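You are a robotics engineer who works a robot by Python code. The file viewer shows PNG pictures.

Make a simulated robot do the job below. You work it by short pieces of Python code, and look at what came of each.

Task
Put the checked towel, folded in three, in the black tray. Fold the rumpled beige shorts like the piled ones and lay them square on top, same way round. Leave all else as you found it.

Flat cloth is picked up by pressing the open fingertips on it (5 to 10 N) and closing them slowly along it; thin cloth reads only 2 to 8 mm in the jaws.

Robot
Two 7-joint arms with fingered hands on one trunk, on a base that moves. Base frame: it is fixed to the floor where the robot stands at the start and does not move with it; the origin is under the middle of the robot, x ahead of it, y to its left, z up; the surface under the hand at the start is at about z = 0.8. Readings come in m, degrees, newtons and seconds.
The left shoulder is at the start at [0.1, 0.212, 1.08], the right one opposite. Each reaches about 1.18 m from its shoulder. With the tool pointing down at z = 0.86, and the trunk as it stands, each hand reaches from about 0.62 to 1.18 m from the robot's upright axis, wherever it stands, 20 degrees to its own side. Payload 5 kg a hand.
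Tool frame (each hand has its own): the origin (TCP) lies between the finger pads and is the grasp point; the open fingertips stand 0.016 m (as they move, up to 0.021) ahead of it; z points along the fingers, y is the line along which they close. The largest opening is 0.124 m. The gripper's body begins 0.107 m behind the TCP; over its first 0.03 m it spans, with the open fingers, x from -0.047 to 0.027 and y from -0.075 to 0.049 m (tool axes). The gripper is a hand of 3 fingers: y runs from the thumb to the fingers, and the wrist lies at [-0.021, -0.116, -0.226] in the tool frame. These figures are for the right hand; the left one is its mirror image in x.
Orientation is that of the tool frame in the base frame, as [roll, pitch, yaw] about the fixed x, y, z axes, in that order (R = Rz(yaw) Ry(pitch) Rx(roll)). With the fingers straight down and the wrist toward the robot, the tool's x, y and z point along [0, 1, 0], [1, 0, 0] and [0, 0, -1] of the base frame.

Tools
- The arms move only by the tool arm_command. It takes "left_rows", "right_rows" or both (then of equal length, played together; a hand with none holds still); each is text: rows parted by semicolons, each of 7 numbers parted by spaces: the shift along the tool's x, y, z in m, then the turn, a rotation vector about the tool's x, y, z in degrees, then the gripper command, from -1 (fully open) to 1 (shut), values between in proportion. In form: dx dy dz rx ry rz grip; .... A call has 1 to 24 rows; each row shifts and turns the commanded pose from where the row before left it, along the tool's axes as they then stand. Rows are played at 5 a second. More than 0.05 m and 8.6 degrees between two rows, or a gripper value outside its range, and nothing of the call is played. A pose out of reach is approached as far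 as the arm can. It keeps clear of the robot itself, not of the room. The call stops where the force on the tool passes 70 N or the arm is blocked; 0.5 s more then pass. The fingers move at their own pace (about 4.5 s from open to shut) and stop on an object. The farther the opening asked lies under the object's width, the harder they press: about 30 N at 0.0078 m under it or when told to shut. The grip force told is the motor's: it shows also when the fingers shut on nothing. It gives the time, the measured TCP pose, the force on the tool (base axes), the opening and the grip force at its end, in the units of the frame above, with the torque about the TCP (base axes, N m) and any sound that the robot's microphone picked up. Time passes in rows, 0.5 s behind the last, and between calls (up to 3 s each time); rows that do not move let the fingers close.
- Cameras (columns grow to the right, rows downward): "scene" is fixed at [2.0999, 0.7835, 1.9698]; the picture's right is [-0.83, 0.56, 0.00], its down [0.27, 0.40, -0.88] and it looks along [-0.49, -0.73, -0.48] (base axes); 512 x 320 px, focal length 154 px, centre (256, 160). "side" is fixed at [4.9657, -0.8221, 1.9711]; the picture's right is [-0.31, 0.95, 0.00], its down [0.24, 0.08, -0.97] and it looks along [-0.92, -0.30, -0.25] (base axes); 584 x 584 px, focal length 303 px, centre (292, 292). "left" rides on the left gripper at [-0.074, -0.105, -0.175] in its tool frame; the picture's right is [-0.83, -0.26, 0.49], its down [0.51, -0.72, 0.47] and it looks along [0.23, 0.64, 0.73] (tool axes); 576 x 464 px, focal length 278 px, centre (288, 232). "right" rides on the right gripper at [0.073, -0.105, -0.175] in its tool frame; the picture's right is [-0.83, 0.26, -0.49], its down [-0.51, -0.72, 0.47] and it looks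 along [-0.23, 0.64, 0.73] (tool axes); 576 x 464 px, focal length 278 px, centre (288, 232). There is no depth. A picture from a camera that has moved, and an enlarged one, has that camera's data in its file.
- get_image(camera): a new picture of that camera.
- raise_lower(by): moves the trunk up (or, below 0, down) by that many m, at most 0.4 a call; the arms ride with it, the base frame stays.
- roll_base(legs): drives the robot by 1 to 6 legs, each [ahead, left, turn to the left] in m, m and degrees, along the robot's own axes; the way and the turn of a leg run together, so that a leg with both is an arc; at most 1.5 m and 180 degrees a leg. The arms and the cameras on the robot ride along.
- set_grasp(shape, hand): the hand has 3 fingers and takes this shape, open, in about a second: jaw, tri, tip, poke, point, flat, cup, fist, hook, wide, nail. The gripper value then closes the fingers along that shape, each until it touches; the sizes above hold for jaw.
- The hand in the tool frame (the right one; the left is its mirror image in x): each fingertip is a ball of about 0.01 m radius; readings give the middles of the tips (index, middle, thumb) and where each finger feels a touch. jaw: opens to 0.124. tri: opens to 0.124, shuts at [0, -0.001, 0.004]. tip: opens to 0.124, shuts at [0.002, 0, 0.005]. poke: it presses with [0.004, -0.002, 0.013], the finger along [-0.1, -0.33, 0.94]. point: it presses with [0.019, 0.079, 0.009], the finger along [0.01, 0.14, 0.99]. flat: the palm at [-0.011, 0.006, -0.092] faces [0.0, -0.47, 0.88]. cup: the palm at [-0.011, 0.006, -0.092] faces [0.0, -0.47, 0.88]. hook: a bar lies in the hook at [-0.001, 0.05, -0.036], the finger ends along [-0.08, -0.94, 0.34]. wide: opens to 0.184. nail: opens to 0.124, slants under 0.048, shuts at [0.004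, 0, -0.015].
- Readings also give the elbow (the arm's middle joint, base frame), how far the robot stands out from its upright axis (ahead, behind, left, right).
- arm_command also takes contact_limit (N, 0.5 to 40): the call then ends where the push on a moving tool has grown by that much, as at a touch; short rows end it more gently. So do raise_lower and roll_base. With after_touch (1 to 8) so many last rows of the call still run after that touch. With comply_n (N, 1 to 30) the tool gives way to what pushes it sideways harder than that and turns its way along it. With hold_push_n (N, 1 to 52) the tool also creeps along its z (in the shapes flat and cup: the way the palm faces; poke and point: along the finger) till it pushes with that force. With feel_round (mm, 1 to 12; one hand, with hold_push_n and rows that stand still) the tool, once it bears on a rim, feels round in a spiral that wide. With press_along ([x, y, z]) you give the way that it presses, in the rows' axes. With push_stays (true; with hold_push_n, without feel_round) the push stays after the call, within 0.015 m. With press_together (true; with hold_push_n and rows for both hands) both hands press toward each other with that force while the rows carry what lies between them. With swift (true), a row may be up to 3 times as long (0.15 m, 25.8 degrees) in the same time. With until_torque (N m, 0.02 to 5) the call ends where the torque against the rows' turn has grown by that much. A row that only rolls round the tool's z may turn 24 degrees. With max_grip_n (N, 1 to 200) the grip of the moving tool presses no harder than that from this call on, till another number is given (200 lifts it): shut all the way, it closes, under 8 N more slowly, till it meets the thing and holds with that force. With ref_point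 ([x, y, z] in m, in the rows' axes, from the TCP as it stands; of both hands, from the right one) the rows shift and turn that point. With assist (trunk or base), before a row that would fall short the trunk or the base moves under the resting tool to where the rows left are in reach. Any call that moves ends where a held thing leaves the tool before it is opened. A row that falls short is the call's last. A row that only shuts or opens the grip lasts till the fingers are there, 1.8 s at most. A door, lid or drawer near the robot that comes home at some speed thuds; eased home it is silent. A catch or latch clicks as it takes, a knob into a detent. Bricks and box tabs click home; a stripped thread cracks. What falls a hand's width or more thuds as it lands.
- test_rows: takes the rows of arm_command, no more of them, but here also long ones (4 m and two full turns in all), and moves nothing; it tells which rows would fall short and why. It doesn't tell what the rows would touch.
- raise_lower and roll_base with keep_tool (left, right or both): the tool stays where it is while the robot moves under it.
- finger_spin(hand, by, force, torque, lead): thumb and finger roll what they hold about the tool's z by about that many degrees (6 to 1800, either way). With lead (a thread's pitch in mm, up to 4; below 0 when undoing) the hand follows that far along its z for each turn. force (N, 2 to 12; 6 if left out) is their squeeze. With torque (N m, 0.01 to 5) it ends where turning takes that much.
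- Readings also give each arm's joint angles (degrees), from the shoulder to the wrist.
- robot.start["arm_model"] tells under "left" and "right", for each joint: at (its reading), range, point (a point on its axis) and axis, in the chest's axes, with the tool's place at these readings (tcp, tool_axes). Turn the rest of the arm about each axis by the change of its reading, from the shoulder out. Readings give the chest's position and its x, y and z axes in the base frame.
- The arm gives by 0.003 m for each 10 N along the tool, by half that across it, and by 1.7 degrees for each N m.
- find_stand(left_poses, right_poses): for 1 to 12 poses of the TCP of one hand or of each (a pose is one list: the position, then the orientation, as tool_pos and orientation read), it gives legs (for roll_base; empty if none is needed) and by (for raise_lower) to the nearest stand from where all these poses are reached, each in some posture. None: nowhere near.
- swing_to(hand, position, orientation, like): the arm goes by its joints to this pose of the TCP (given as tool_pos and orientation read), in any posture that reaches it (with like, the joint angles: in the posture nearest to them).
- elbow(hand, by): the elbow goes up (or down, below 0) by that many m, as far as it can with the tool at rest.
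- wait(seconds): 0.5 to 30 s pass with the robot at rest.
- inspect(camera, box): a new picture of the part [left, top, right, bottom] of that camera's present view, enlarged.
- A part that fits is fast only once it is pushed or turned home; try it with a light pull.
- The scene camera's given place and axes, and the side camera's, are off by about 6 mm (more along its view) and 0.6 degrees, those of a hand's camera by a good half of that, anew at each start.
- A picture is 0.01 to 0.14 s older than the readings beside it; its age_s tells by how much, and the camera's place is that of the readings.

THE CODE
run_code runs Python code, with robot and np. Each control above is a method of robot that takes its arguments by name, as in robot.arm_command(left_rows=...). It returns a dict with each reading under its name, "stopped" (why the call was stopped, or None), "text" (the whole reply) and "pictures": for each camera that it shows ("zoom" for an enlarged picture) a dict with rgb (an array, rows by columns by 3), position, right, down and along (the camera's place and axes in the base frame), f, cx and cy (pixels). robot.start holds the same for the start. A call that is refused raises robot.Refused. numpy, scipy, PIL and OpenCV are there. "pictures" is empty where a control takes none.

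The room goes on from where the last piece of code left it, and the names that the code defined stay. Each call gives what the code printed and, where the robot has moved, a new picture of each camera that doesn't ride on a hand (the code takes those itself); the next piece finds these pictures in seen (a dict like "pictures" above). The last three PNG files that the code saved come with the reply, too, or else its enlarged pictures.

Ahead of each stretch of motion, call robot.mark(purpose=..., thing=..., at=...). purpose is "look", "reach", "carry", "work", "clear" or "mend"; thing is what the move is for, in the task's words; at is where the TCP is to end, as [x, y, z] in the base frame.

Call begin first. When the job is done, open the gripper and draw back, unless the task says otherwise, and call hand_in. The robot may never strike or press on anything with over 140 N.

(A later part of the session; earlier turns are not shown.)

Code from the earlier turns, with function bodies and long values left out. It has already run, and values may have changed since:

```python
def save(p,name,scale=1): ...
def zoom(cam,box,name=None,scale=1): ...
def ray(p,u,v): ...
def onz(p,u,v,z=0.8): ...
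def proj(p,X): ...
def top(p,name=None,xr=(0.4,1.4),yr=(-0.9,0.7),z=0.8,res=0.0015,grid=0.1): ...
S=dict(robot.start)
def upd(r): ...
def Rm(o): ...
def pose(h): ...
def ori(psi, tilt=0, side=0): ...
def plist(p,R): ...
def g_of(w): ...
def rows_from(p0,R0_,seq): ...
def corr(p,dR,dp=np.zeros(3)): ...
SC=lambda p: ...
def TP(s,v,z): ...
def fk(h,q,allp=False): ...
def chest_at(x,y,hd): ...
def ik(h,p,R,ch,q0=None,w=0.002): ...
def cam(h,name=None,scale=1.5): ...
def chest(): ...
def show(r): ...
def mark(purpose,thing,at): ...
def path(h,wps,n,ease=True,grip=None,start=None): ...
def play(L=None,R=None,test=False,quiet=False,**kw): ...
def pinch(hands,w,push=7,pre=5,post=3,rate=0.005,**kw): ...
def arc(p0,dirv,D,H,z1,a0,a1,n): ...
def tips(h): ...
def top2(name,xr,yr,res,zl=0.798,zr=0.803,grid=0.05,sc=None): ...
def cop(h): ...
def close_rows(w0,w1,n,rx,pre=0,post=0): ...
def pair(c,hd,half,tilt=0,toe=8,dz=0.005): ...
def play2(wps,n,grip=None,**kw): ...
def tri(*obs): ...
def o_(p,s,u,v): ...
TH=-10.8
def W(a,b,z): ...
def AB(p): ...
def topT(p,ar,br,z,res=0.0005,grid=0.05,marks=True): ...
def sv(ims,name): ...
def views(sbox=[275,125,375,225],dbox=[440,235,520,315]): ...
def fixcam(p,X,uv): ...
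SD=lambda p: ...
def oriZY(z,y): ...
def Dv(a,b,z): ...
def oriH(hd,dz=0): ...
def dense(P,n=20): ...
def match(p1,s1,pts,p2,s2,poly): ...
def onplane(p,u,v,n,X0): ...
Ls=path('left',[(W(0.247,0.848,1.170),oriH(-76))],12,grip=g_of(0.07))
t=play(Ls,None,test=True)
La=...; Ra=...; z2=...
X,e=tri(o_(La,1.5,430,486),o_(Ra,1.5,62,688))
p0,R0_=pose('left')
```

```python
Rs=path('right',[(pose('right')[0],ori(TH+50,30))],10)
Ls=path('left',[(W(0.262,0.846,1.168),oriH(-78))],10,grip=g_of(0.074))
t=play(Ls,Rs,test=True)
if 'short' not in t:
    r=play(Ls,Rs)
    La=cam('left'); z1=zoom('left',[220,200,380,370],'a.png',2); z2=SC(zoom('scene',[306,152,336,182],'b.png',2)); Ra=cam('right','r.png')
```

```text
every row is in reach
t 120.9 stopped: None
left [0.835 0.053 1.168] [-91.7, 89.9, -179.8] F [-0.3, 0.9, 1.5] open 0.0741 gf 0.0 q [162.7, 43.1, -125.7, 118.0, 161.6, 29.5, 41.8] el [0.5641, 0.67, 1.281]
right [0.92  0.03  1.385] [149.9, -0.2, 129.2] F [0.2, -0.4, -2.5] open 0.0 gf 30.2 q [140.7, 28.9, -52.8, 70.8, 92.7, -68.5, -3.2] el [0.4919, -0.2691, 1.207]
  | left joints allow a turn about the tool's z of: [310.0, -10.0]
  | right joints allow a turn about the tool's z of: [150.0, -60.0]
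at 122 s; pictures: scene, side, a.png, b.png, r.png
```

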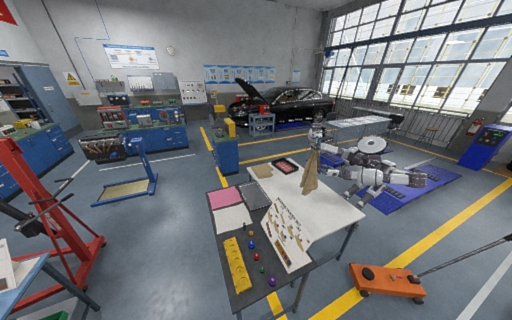

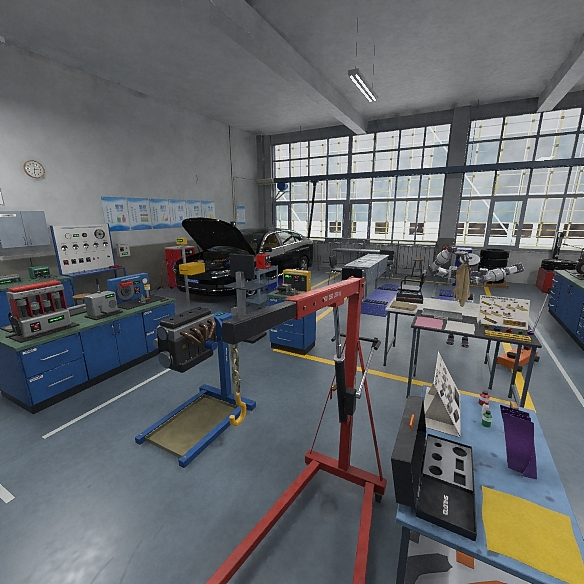

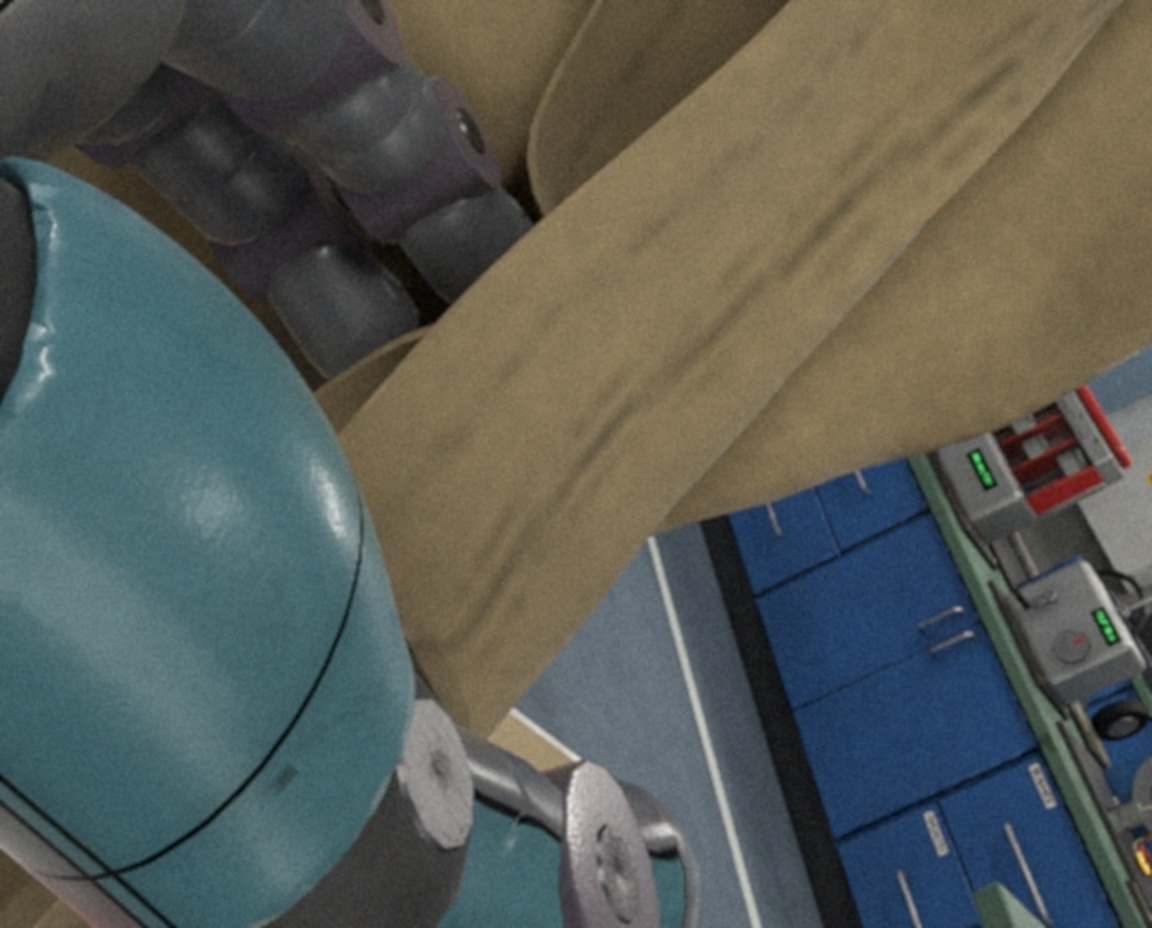

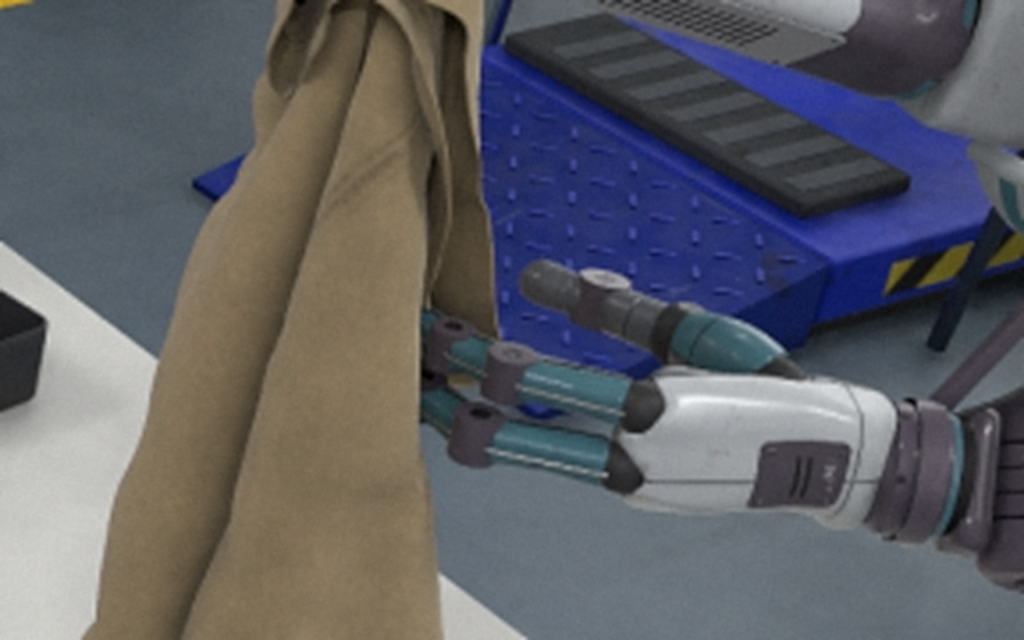

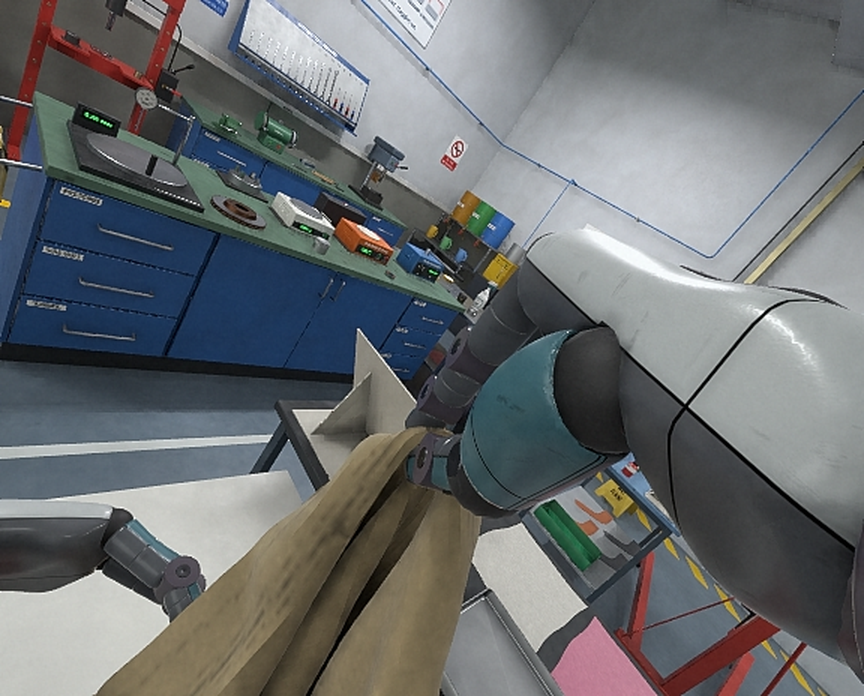

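```python
p0,R0_=pose('left')
Ls=path('left',[(p0+Dv(0.008,0.0,0.0),R0_)],12,grip=1); Ls+=[Ls[-1]]*5
mark('work','beige shorts',Ls[-1][0])
r=play(Ls,None)
print(S['left_fingertips'])
La=cam('left','l.png'); z1=zoom('left',[220,200,380,370],'a.png',2); z2=SC(zoom('scene',[306,152,336,182],'b.png',2))
```

```text
t 128.2 stopped: None
left [0.843 0.052 1.168] [-91.7, 89.9, -179.9] F [-0.5, 0.7, 1.6] open 0.0 gf 29.9 q [162.0, 42.9, -125.2, 116.8, 161.1, 28.7, 42.1] el [0.5668, 0.668, 1.2779]
right [0.92  0.03  1.385] [149.9, -0.2, 129.2] F [0.2, -0.4, -2.4] open 0.0 gf 29.7 q [140.7, 28.9, -52.8, 70.7, 92.7, -68.5, -3.3] el [0.4931, -0.2679, 1.207]
  | left_mean force: [-0.55, 0.75, 1.66]
  | right_mean force: [0.13, -0.45, -2.42]
  | left joints allow a turn about the tool's z of: [310.0, -10.0]
[[-0.0091, 0.0069, 0.0054], [0.0165, 0.0006, 0.0035], [-0.0003, -0.011, 0.0037]]
at 128 s; pictures: scene, side, l.png, a.png, b.png
```

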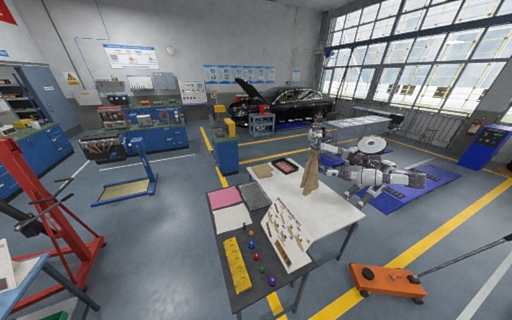

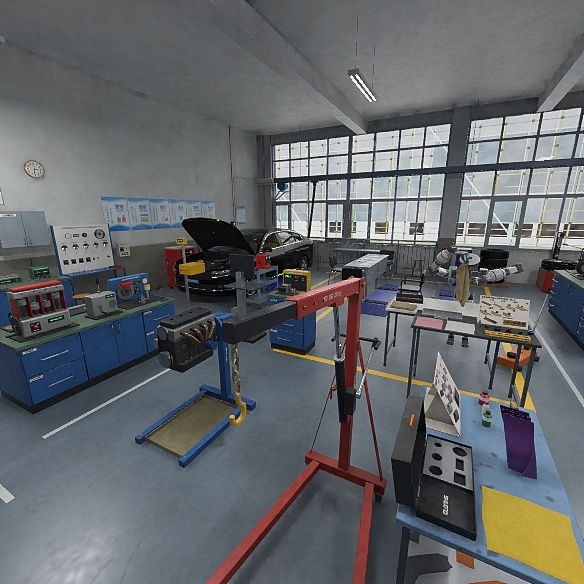

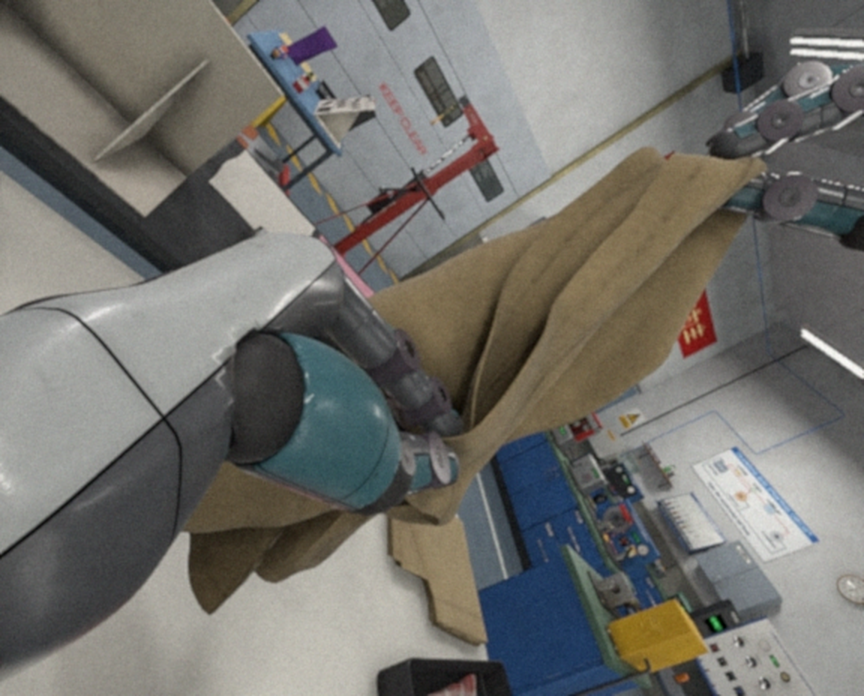

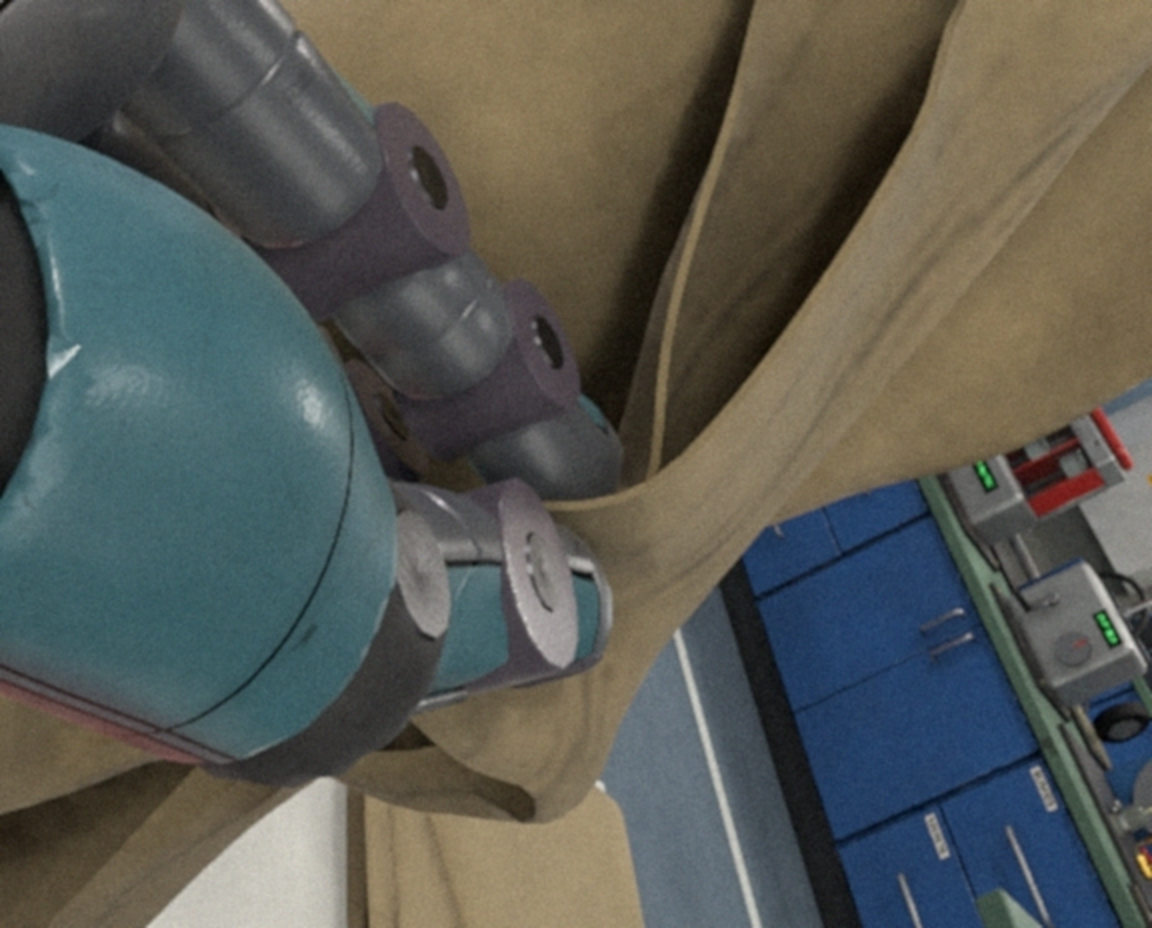

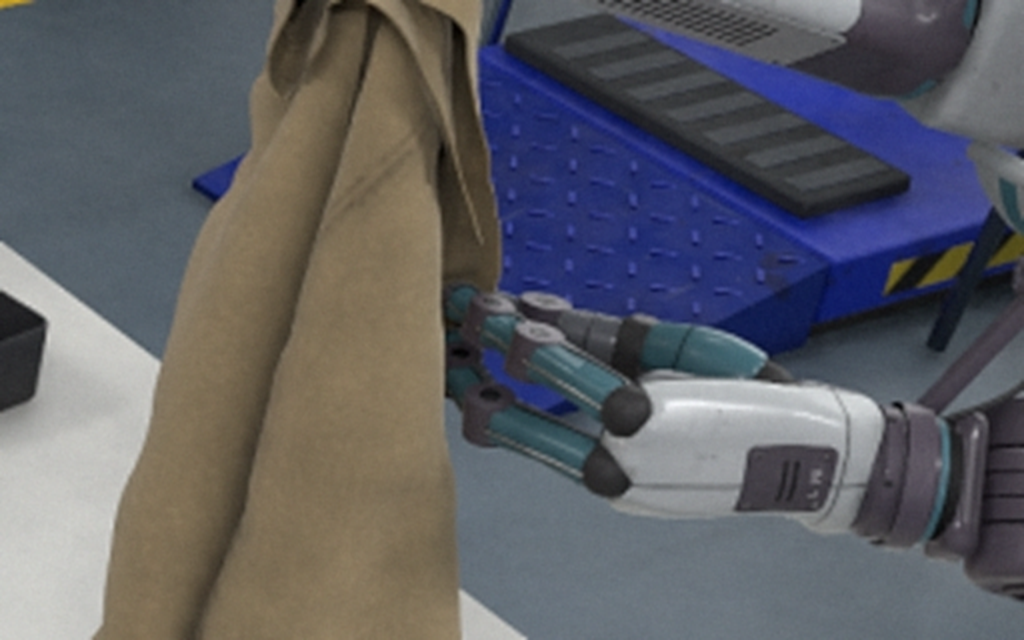

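```python
oL=ori(TH-8,30,side=-25); oR=ori(TH+8,30)
pl=W(0.33,1.01,1.34); pr=W(0.33,0.79,1.35)
mark('work','beige shorts',pl)
Ls=path('left',[(W(0.30,0.92,1.20),oriH(-80,-0.35)),(W(0.32,0.985,1.28),ori(TH-15,22,side=-48)),(pl,oL)],24)
Rs=path('right',[(pr,oR)],24)
print([round(np.linalg.norm(a[0]-b[0]),3) for a,b in zip(Ls,Rs)])
q=None
for i in range(0,24,3):
    q,e,er,mg,el=ik('left',Ls[i][0],Ls[i][1],chest(),q); print(i,q.round(0),round(e,4),round(mg),el)
t=play(Ls,Rs,test=True)
```

```text
[np.float64(0.228), np.float64(0.225), np.float64(0.221), np.float64(0.218), np.float64(0.214), np.float64(0.21), np.float64(0.207), np.float64(0.204), np.float64(0.202), np.float64(0.199), np.float64(0.197), np.float64(0.195), np.float64(0.194), np.float64(0.195), np.float64(0.196), np.float64(0.198), np.float64(0.201), np.float64(0.204), np.float64(0.207), np.float64(0.21), np.float64(0.213), np.float64(0.216), np.float64(0.218), np.float64(0.22)]
0 [ 161.   44. -124.  116.  164.   26.   38.] 0.0 0 [0.565 0.676 1.273]
3 [ 169.   43. -131.  114.  163.   19.   41.] 0.0 1 [0.54  0.676 1.313]
6 [ 170.   45. -131.  108.  164.    7.   35.] 0.0083 0 [0.532 0.691 1.309]
9 [134.  52. -76. 105.  78. -37.  94.] 0.0001 36 [0.579 0.719 1.133]
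12 [117.  44. -45. 100.  75. -59.  74.] 0.0 44 [0.617 0.666 1.048]
15 [120.  41. -41.  96.  75. -67.  62.] 0.0 48 [0.629 0.646 1.067]
18 [126.  40. -44.  95.  67. -72.  60.] 0.0 43 [0.632 0.64  1.102]
21 [130.  39. -46.  95.  61. -76.  58.] 0.0 39 [0.634 0.631 1.126]
left hand would fall short: row 6, 7, 8, 10, 12, 14, 16 (row 6: joint 1, 5 at its end (1 is at the shoulder); short by 0.012 m and 3.0 degrees; another posture of the arm reaches the last pose; with assist the robot looks for a place from which the rows are in reach)
at 128 s; pictures: scene, side
```

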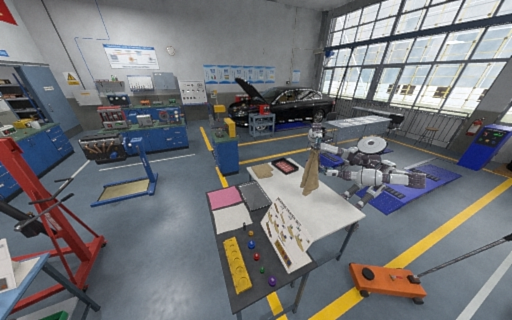

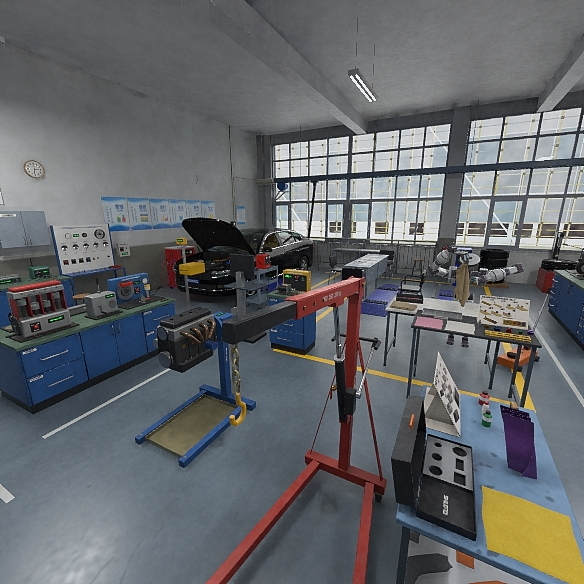

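```python
for hd in(-95,-102):
    Ls=path('left',[(W(0.295,0.88,1.18),oriH(hd,-0.1)),(W(0.315,0.94,1.22),oriH(hd+3,-0.6)),(W(0.325,0.985,1.285),ori(TH-10,15,side=-42)),(pl,oL)],24)
    print([round(float(np.linalg.norm(a[0]-b[0])),3) for a,b in zip(Ls,Rs)])
    t=play(Ls,Rs,test=True)
    if 'short' not in t: break
if 'short' not in t:
    r=play(Ls,Rs)
    La=cam('left','l.png'); zA,zB=views()
```

```text
[0.228, 0.225, 0.221, 0.217, 0.214, 0.21, 0.206, 0.203, 0.2, 0.197, 0.196, 0.194, 0.193, 0.193, 0.193, 0.195, 0.197, 0.201, 0.204, 0.208, 0.212, 0.215, 0.218, 0.22]
every row is in reach
t 133.5 stopped: None
left [0.932 0.2   1.341] [150.0, 24.9, 71.1] F [-0.8, 0.6, 0.1] open 0.0 gf 30.0 q [152.0, 46.2, -78.0, 95.1, 71.2, -60.8, 65.5] el [0.5748, 0.684, 1.2387]
right [ 0.891 -0.015  1.351] [150.0, 0.4, 87.3] F [0.0, 0.5, -1.8] open 0.0 gf 30.3 q [147.3, 35.9, -67.0, 92.5, 58.5, -79.2, 46.4] el [0.4461, -0.308, 1.2372]
  | left joints allow a turn about the tool's z of: [150.0, -150.0]
  | right joints allow a turn about the tool's z of: [100.0, -140.0]
at 135 s; pictures: scene, side, l.png, z.png, s.png
```

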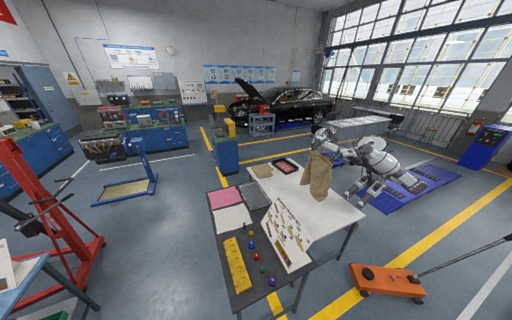

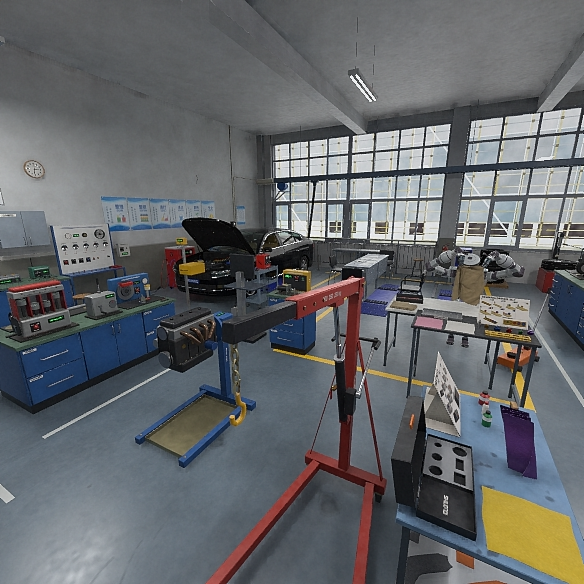

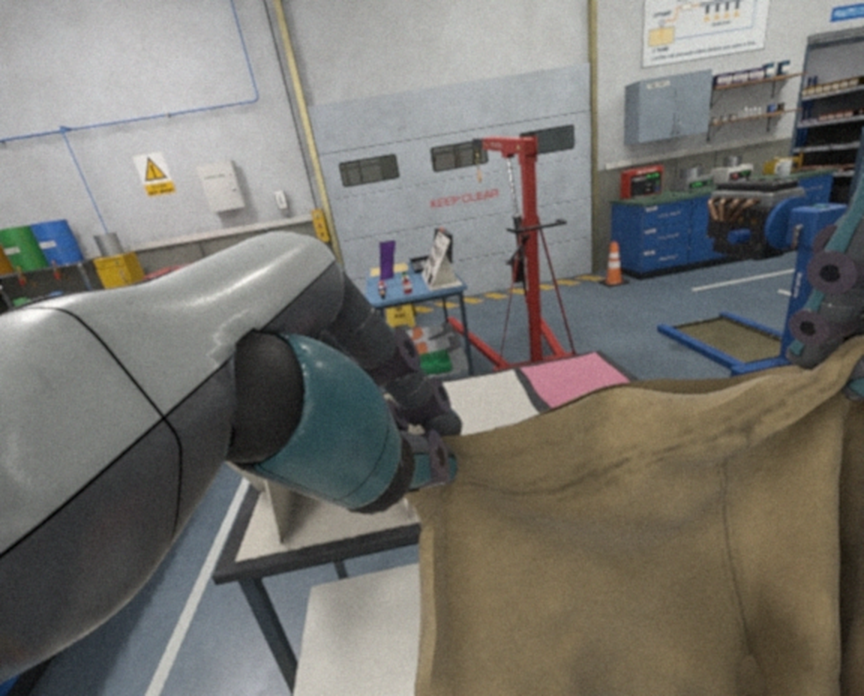

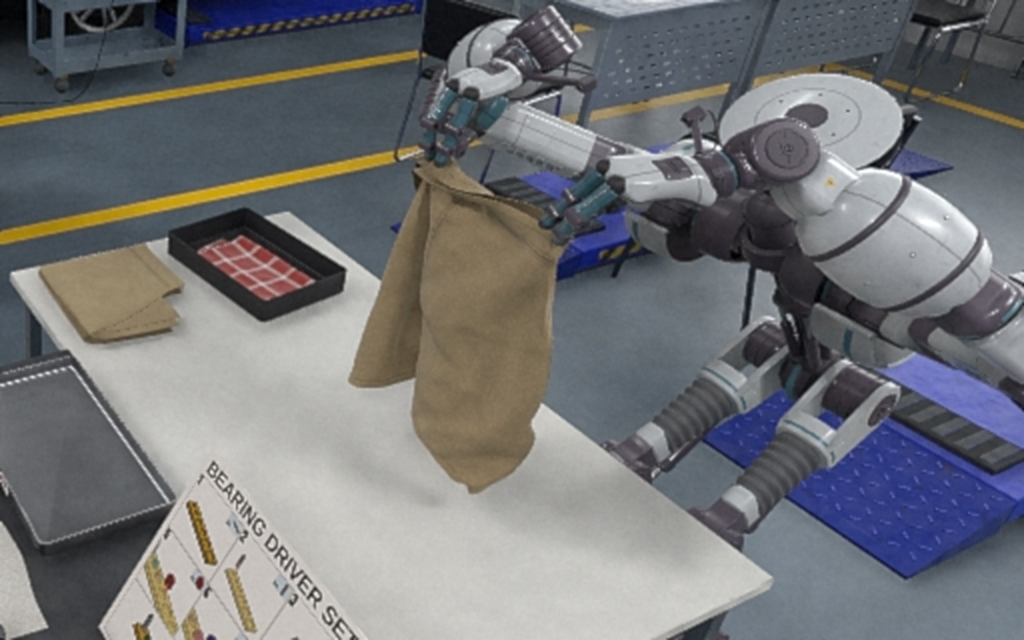

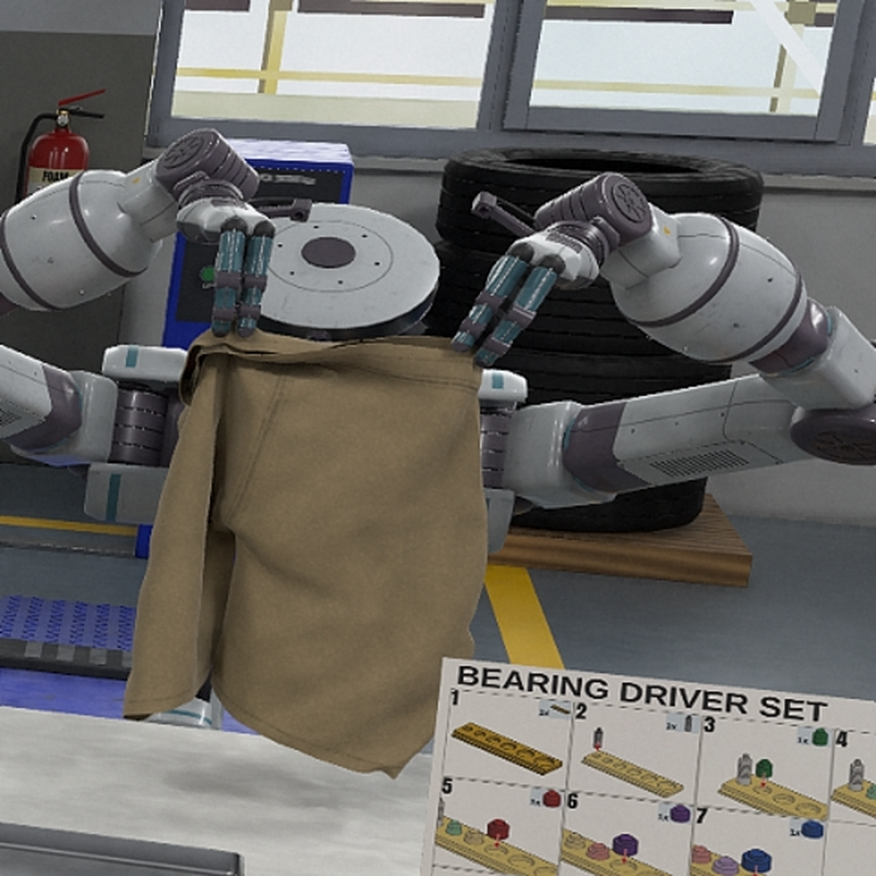

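```python
pl=W(0.36,0.93,1.46)
mark('work','beige shorts',pl)
Ls=path('left',[(W(0.345,0.975,1.41),ori(TH-8,32,side=-12)),(pl,ori(TH-8,35,side=0))],14)
Rs=path('right',[(W(0.34,0.79,1.31),ori(TH+8,22,side=15)),(W(0.35,0.815,1.285),ori(TH+8,15,side=30))],14)
print([round(float(np.linalg.norm(a[0]-b[0])),3) for a,b in zip(Ls,Rs)])
gs=[g_of(w) for w in (0.01,0.02,0.03,0.04,0.05,0.06,0.07,0.07,0.07,0.07)]
Rs2=path('right',[(W(0.35,0.81,1.287),ori(TH+8,15,side=31))],3,start=Rs[-1][:2],grip=gs[:3])
Rs2+=path('right',[(W(0.35,0.72,1.29),ori(TH+8,10,side=45))],7,start=Rs2[-1][:2],grip=gs[3:])
Ls2=[Ls[-1]]*10
t=play(Ls+Ls2,Rs+Rs2,test=True)
if 'short' not in t:
    r=play(Ls+Ls2,Rs+Rs2)
    Ra=cam('right','r.png'); zA,zB=views()
```

```text
[0.217, 0.215, 0.213, 0.211, 0.21, 0.209, 0.21, 0.211, 0.211, 0.21, 0.21, 0.209, 0.209, 0.21]
every row is in reach
t 140.4 stopped: None
left [0.947 0.118 1.46 ] [145.1, 0.2, 71.0] F [-0.9, 0.7, -1.8] open 0.0 gf 29.5 q [154.0, 26.1, -68.0, 77.3, 57.9, -75.6, 42.7] el [0.615, 0.5339, 1.3019]
right [ 0.898 -0.087  1.29 ] [170.1, -45.0, 87.0] F [-0.1, -0.1, -0.1] open 0.0673 gf 0.1 q [129.4, 43.3, -50.5, 82.1, 88.9, -70.4, 51.4] el [0.4249, -0.3592, 1.1268]
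  | left joints allow a turn about the tool's z of: [100.0, -110.0]
  | right joints allow a turn about the tool's z of: [110.0, -120.0]
at 142 s; pictures: scene, side, r.png, z.png, s.png
```

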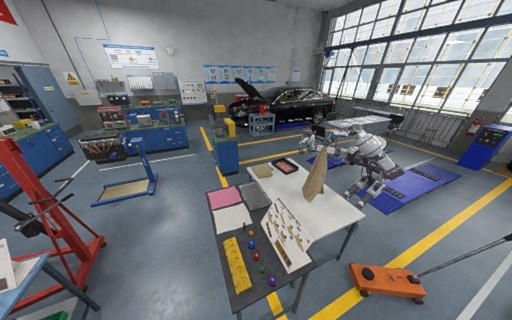

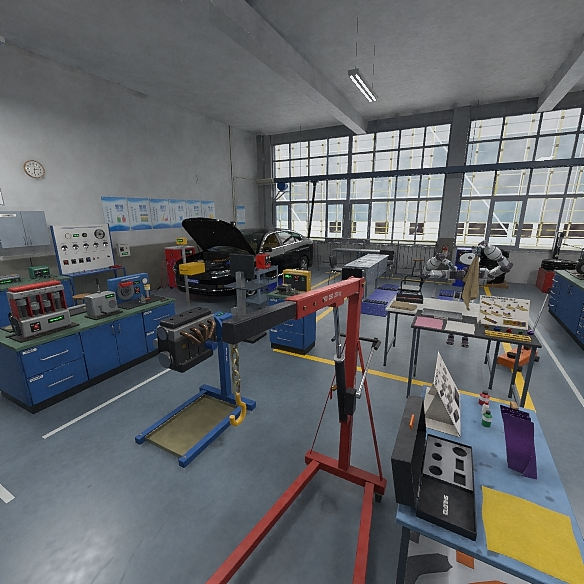

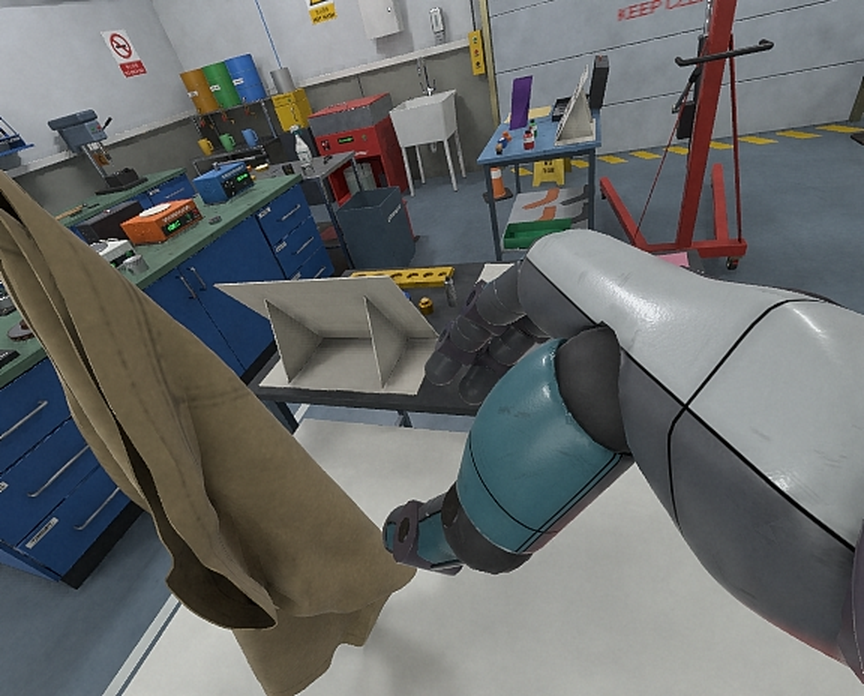

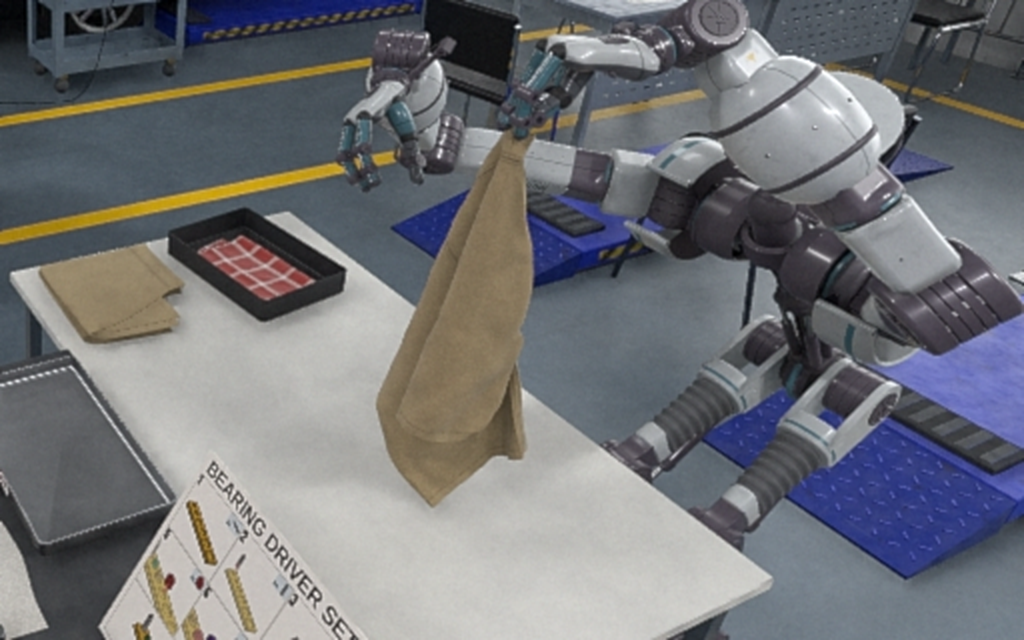

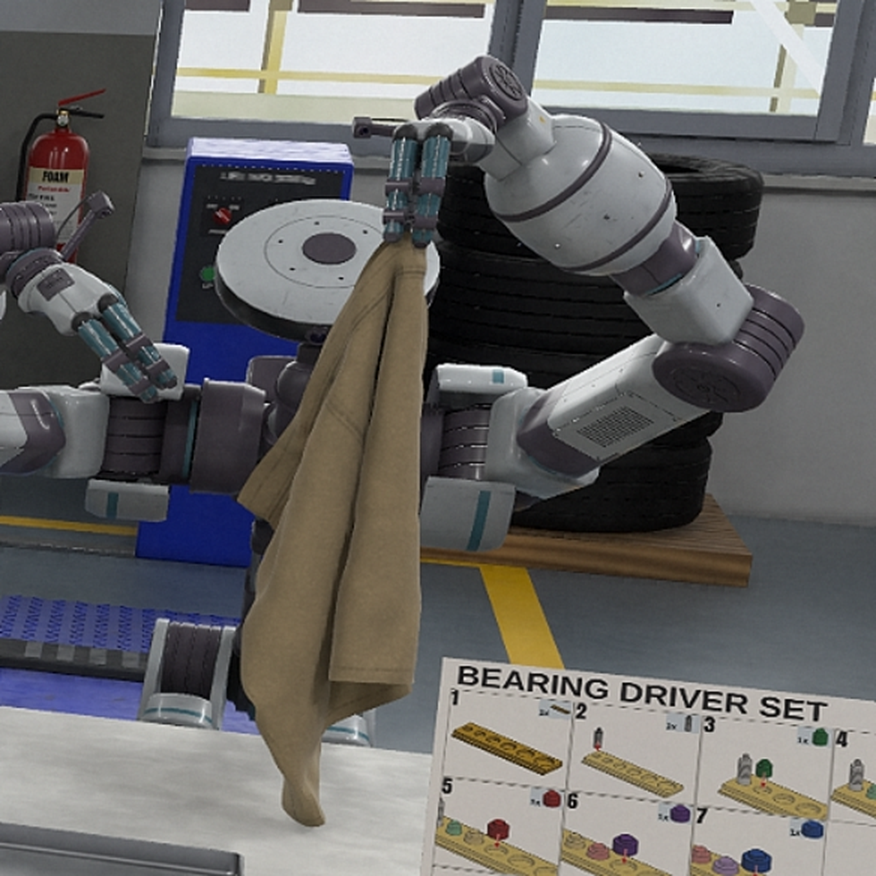

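```python
z1=zoom('right',[70,300,230,450],'a.png',2); z3=SD(zoom('side',[456,272,476,292],'c.png',1.5))
```

```text
at 146 s; pictures: a.png, c.png
```

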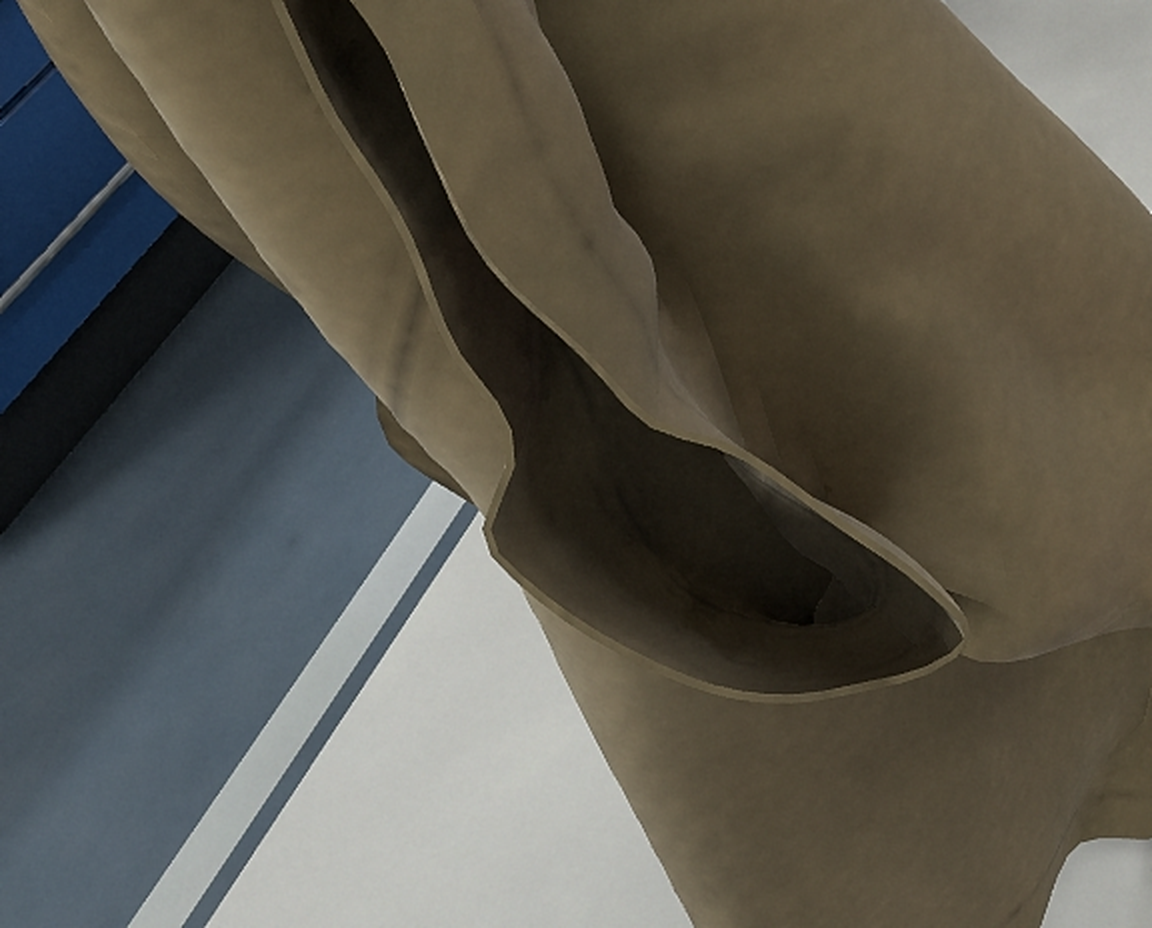

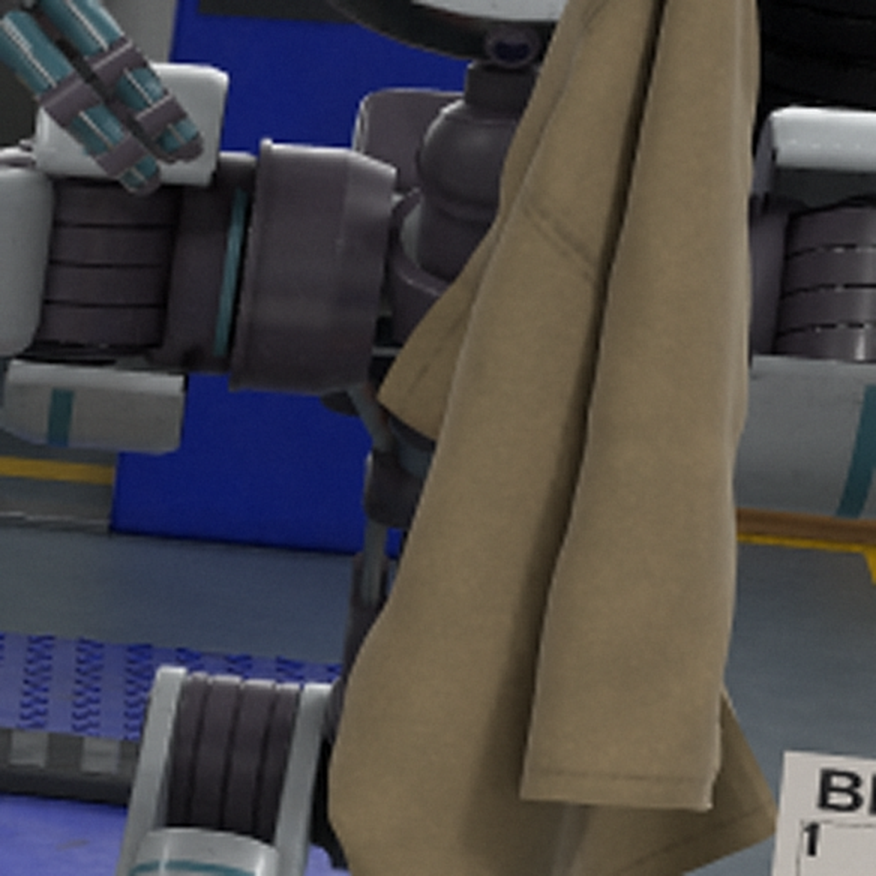

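```python
print(proj(z3,tips('right'))*1.5)
C,e=tri(o_(z1,2,962,640),o_(z3,1.5,380,400)); print(AB(C),e,np.linalg.norm(C-pose('left')[0]))
far=[(360,10),(400,80),(460,210),(500,280),(580,350),(655,428),(720,445),(830,510),(910,565),(962,625)]
match(z3,1.5,[(400,345),(440,295),(490,230)],z1,2,far)
print(AB(z1['position']))
for z in(1.15,1.17,1.19): print(z,[AB(onz(z1,u/2,v/2,z)) for u,v in((880,685),(760,698),(600,635),(490,540))])
```

```text
[[180.403 133.738]
 [137.381 166.292]
 [165.683 136.701]]
[0.297 0.83  1.151] 0.005356427543313522 0.3308968788167449
(400, 345) -> [819. 504.] [0.301 0.84  1.183] 0.0002
(440, 295) -> [665. 431.] [0.298 0.854 1.21 ] 0.0001
(490, 230) -> [484. 252.] [0.303 0.872 1.246] 0.0001
[0.225 0.646 1.45 ]
1.15 [array([0.287, 0.835, 1.15 ]), array([0.28 , 0.856, 1.15 ]), array([0.281, 0.894, 1.15 ]), array([0.29 , 0.929, 1.15 ])]
1.17 [array([0.283, 0.823, 1.17 ]), array([0.276, 0.842, 1.17 ]), array([0.278, 0.877, 1.17 ]), array([0.285, 0.91 , 1.17 ])]
1.19 [array([0.279, 0.81 , 1.19 ]), array([0.273, 0.828, 1.19 ]), array([0.274, 0.861, 1.19 ]), array([0.281, 0.891, 1.19 ])]
at 146 s; pictures: none, as the robot has not moved
```

```python
oG=oriH(85,-0.55); pg=W(0.286,0.858,1.161); zG=oG.apply([0,0,1])
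mark('reach','beige shorts',pg)
Rs=path('right',[(pg-zG*0.10,oG),(pg-zG*0.05,oG),(pg,oG)],16,grip=g_of(0.062))
t=play(None,Rs,test=True)
if 'short' not in t:
    r=play(None,Rs)
    Ra=cam('right','r.png'); z1=zoom('right',[190,200,360,370],'a.png',2); z3=SD(zoom('side',[456,272,476,292],'c.png',1.5))
```

```text
every row is in reach
t 149.6 stopped: None
left [0.947 0.117 1.46 ] [145.1, 0.1, 71.1] F [-0.8, 0.5, -1.6] open 0.0 gf 30.3 q [154.4, 26.0, -67.8, 76.9, 58.0, -75.7, 42.4] el [0.6152, 0.532, 1.3011]
right [0.862 0.061 1.161] [179.8, -61.1, 74.4] F [0.2, -0.2, 0.1] open 0.0615 gf 0.1 q [116.1, 46.0, -54.6, 107.0, 73.8, -53.3, 87.9] el [0.4089, -0.3719, 1.0381]
  | right joints allow a turn about the tool's z of: [120.0, -220.0]
at 150 s; pictures: scene, side, r.png, a.png, c.png
```

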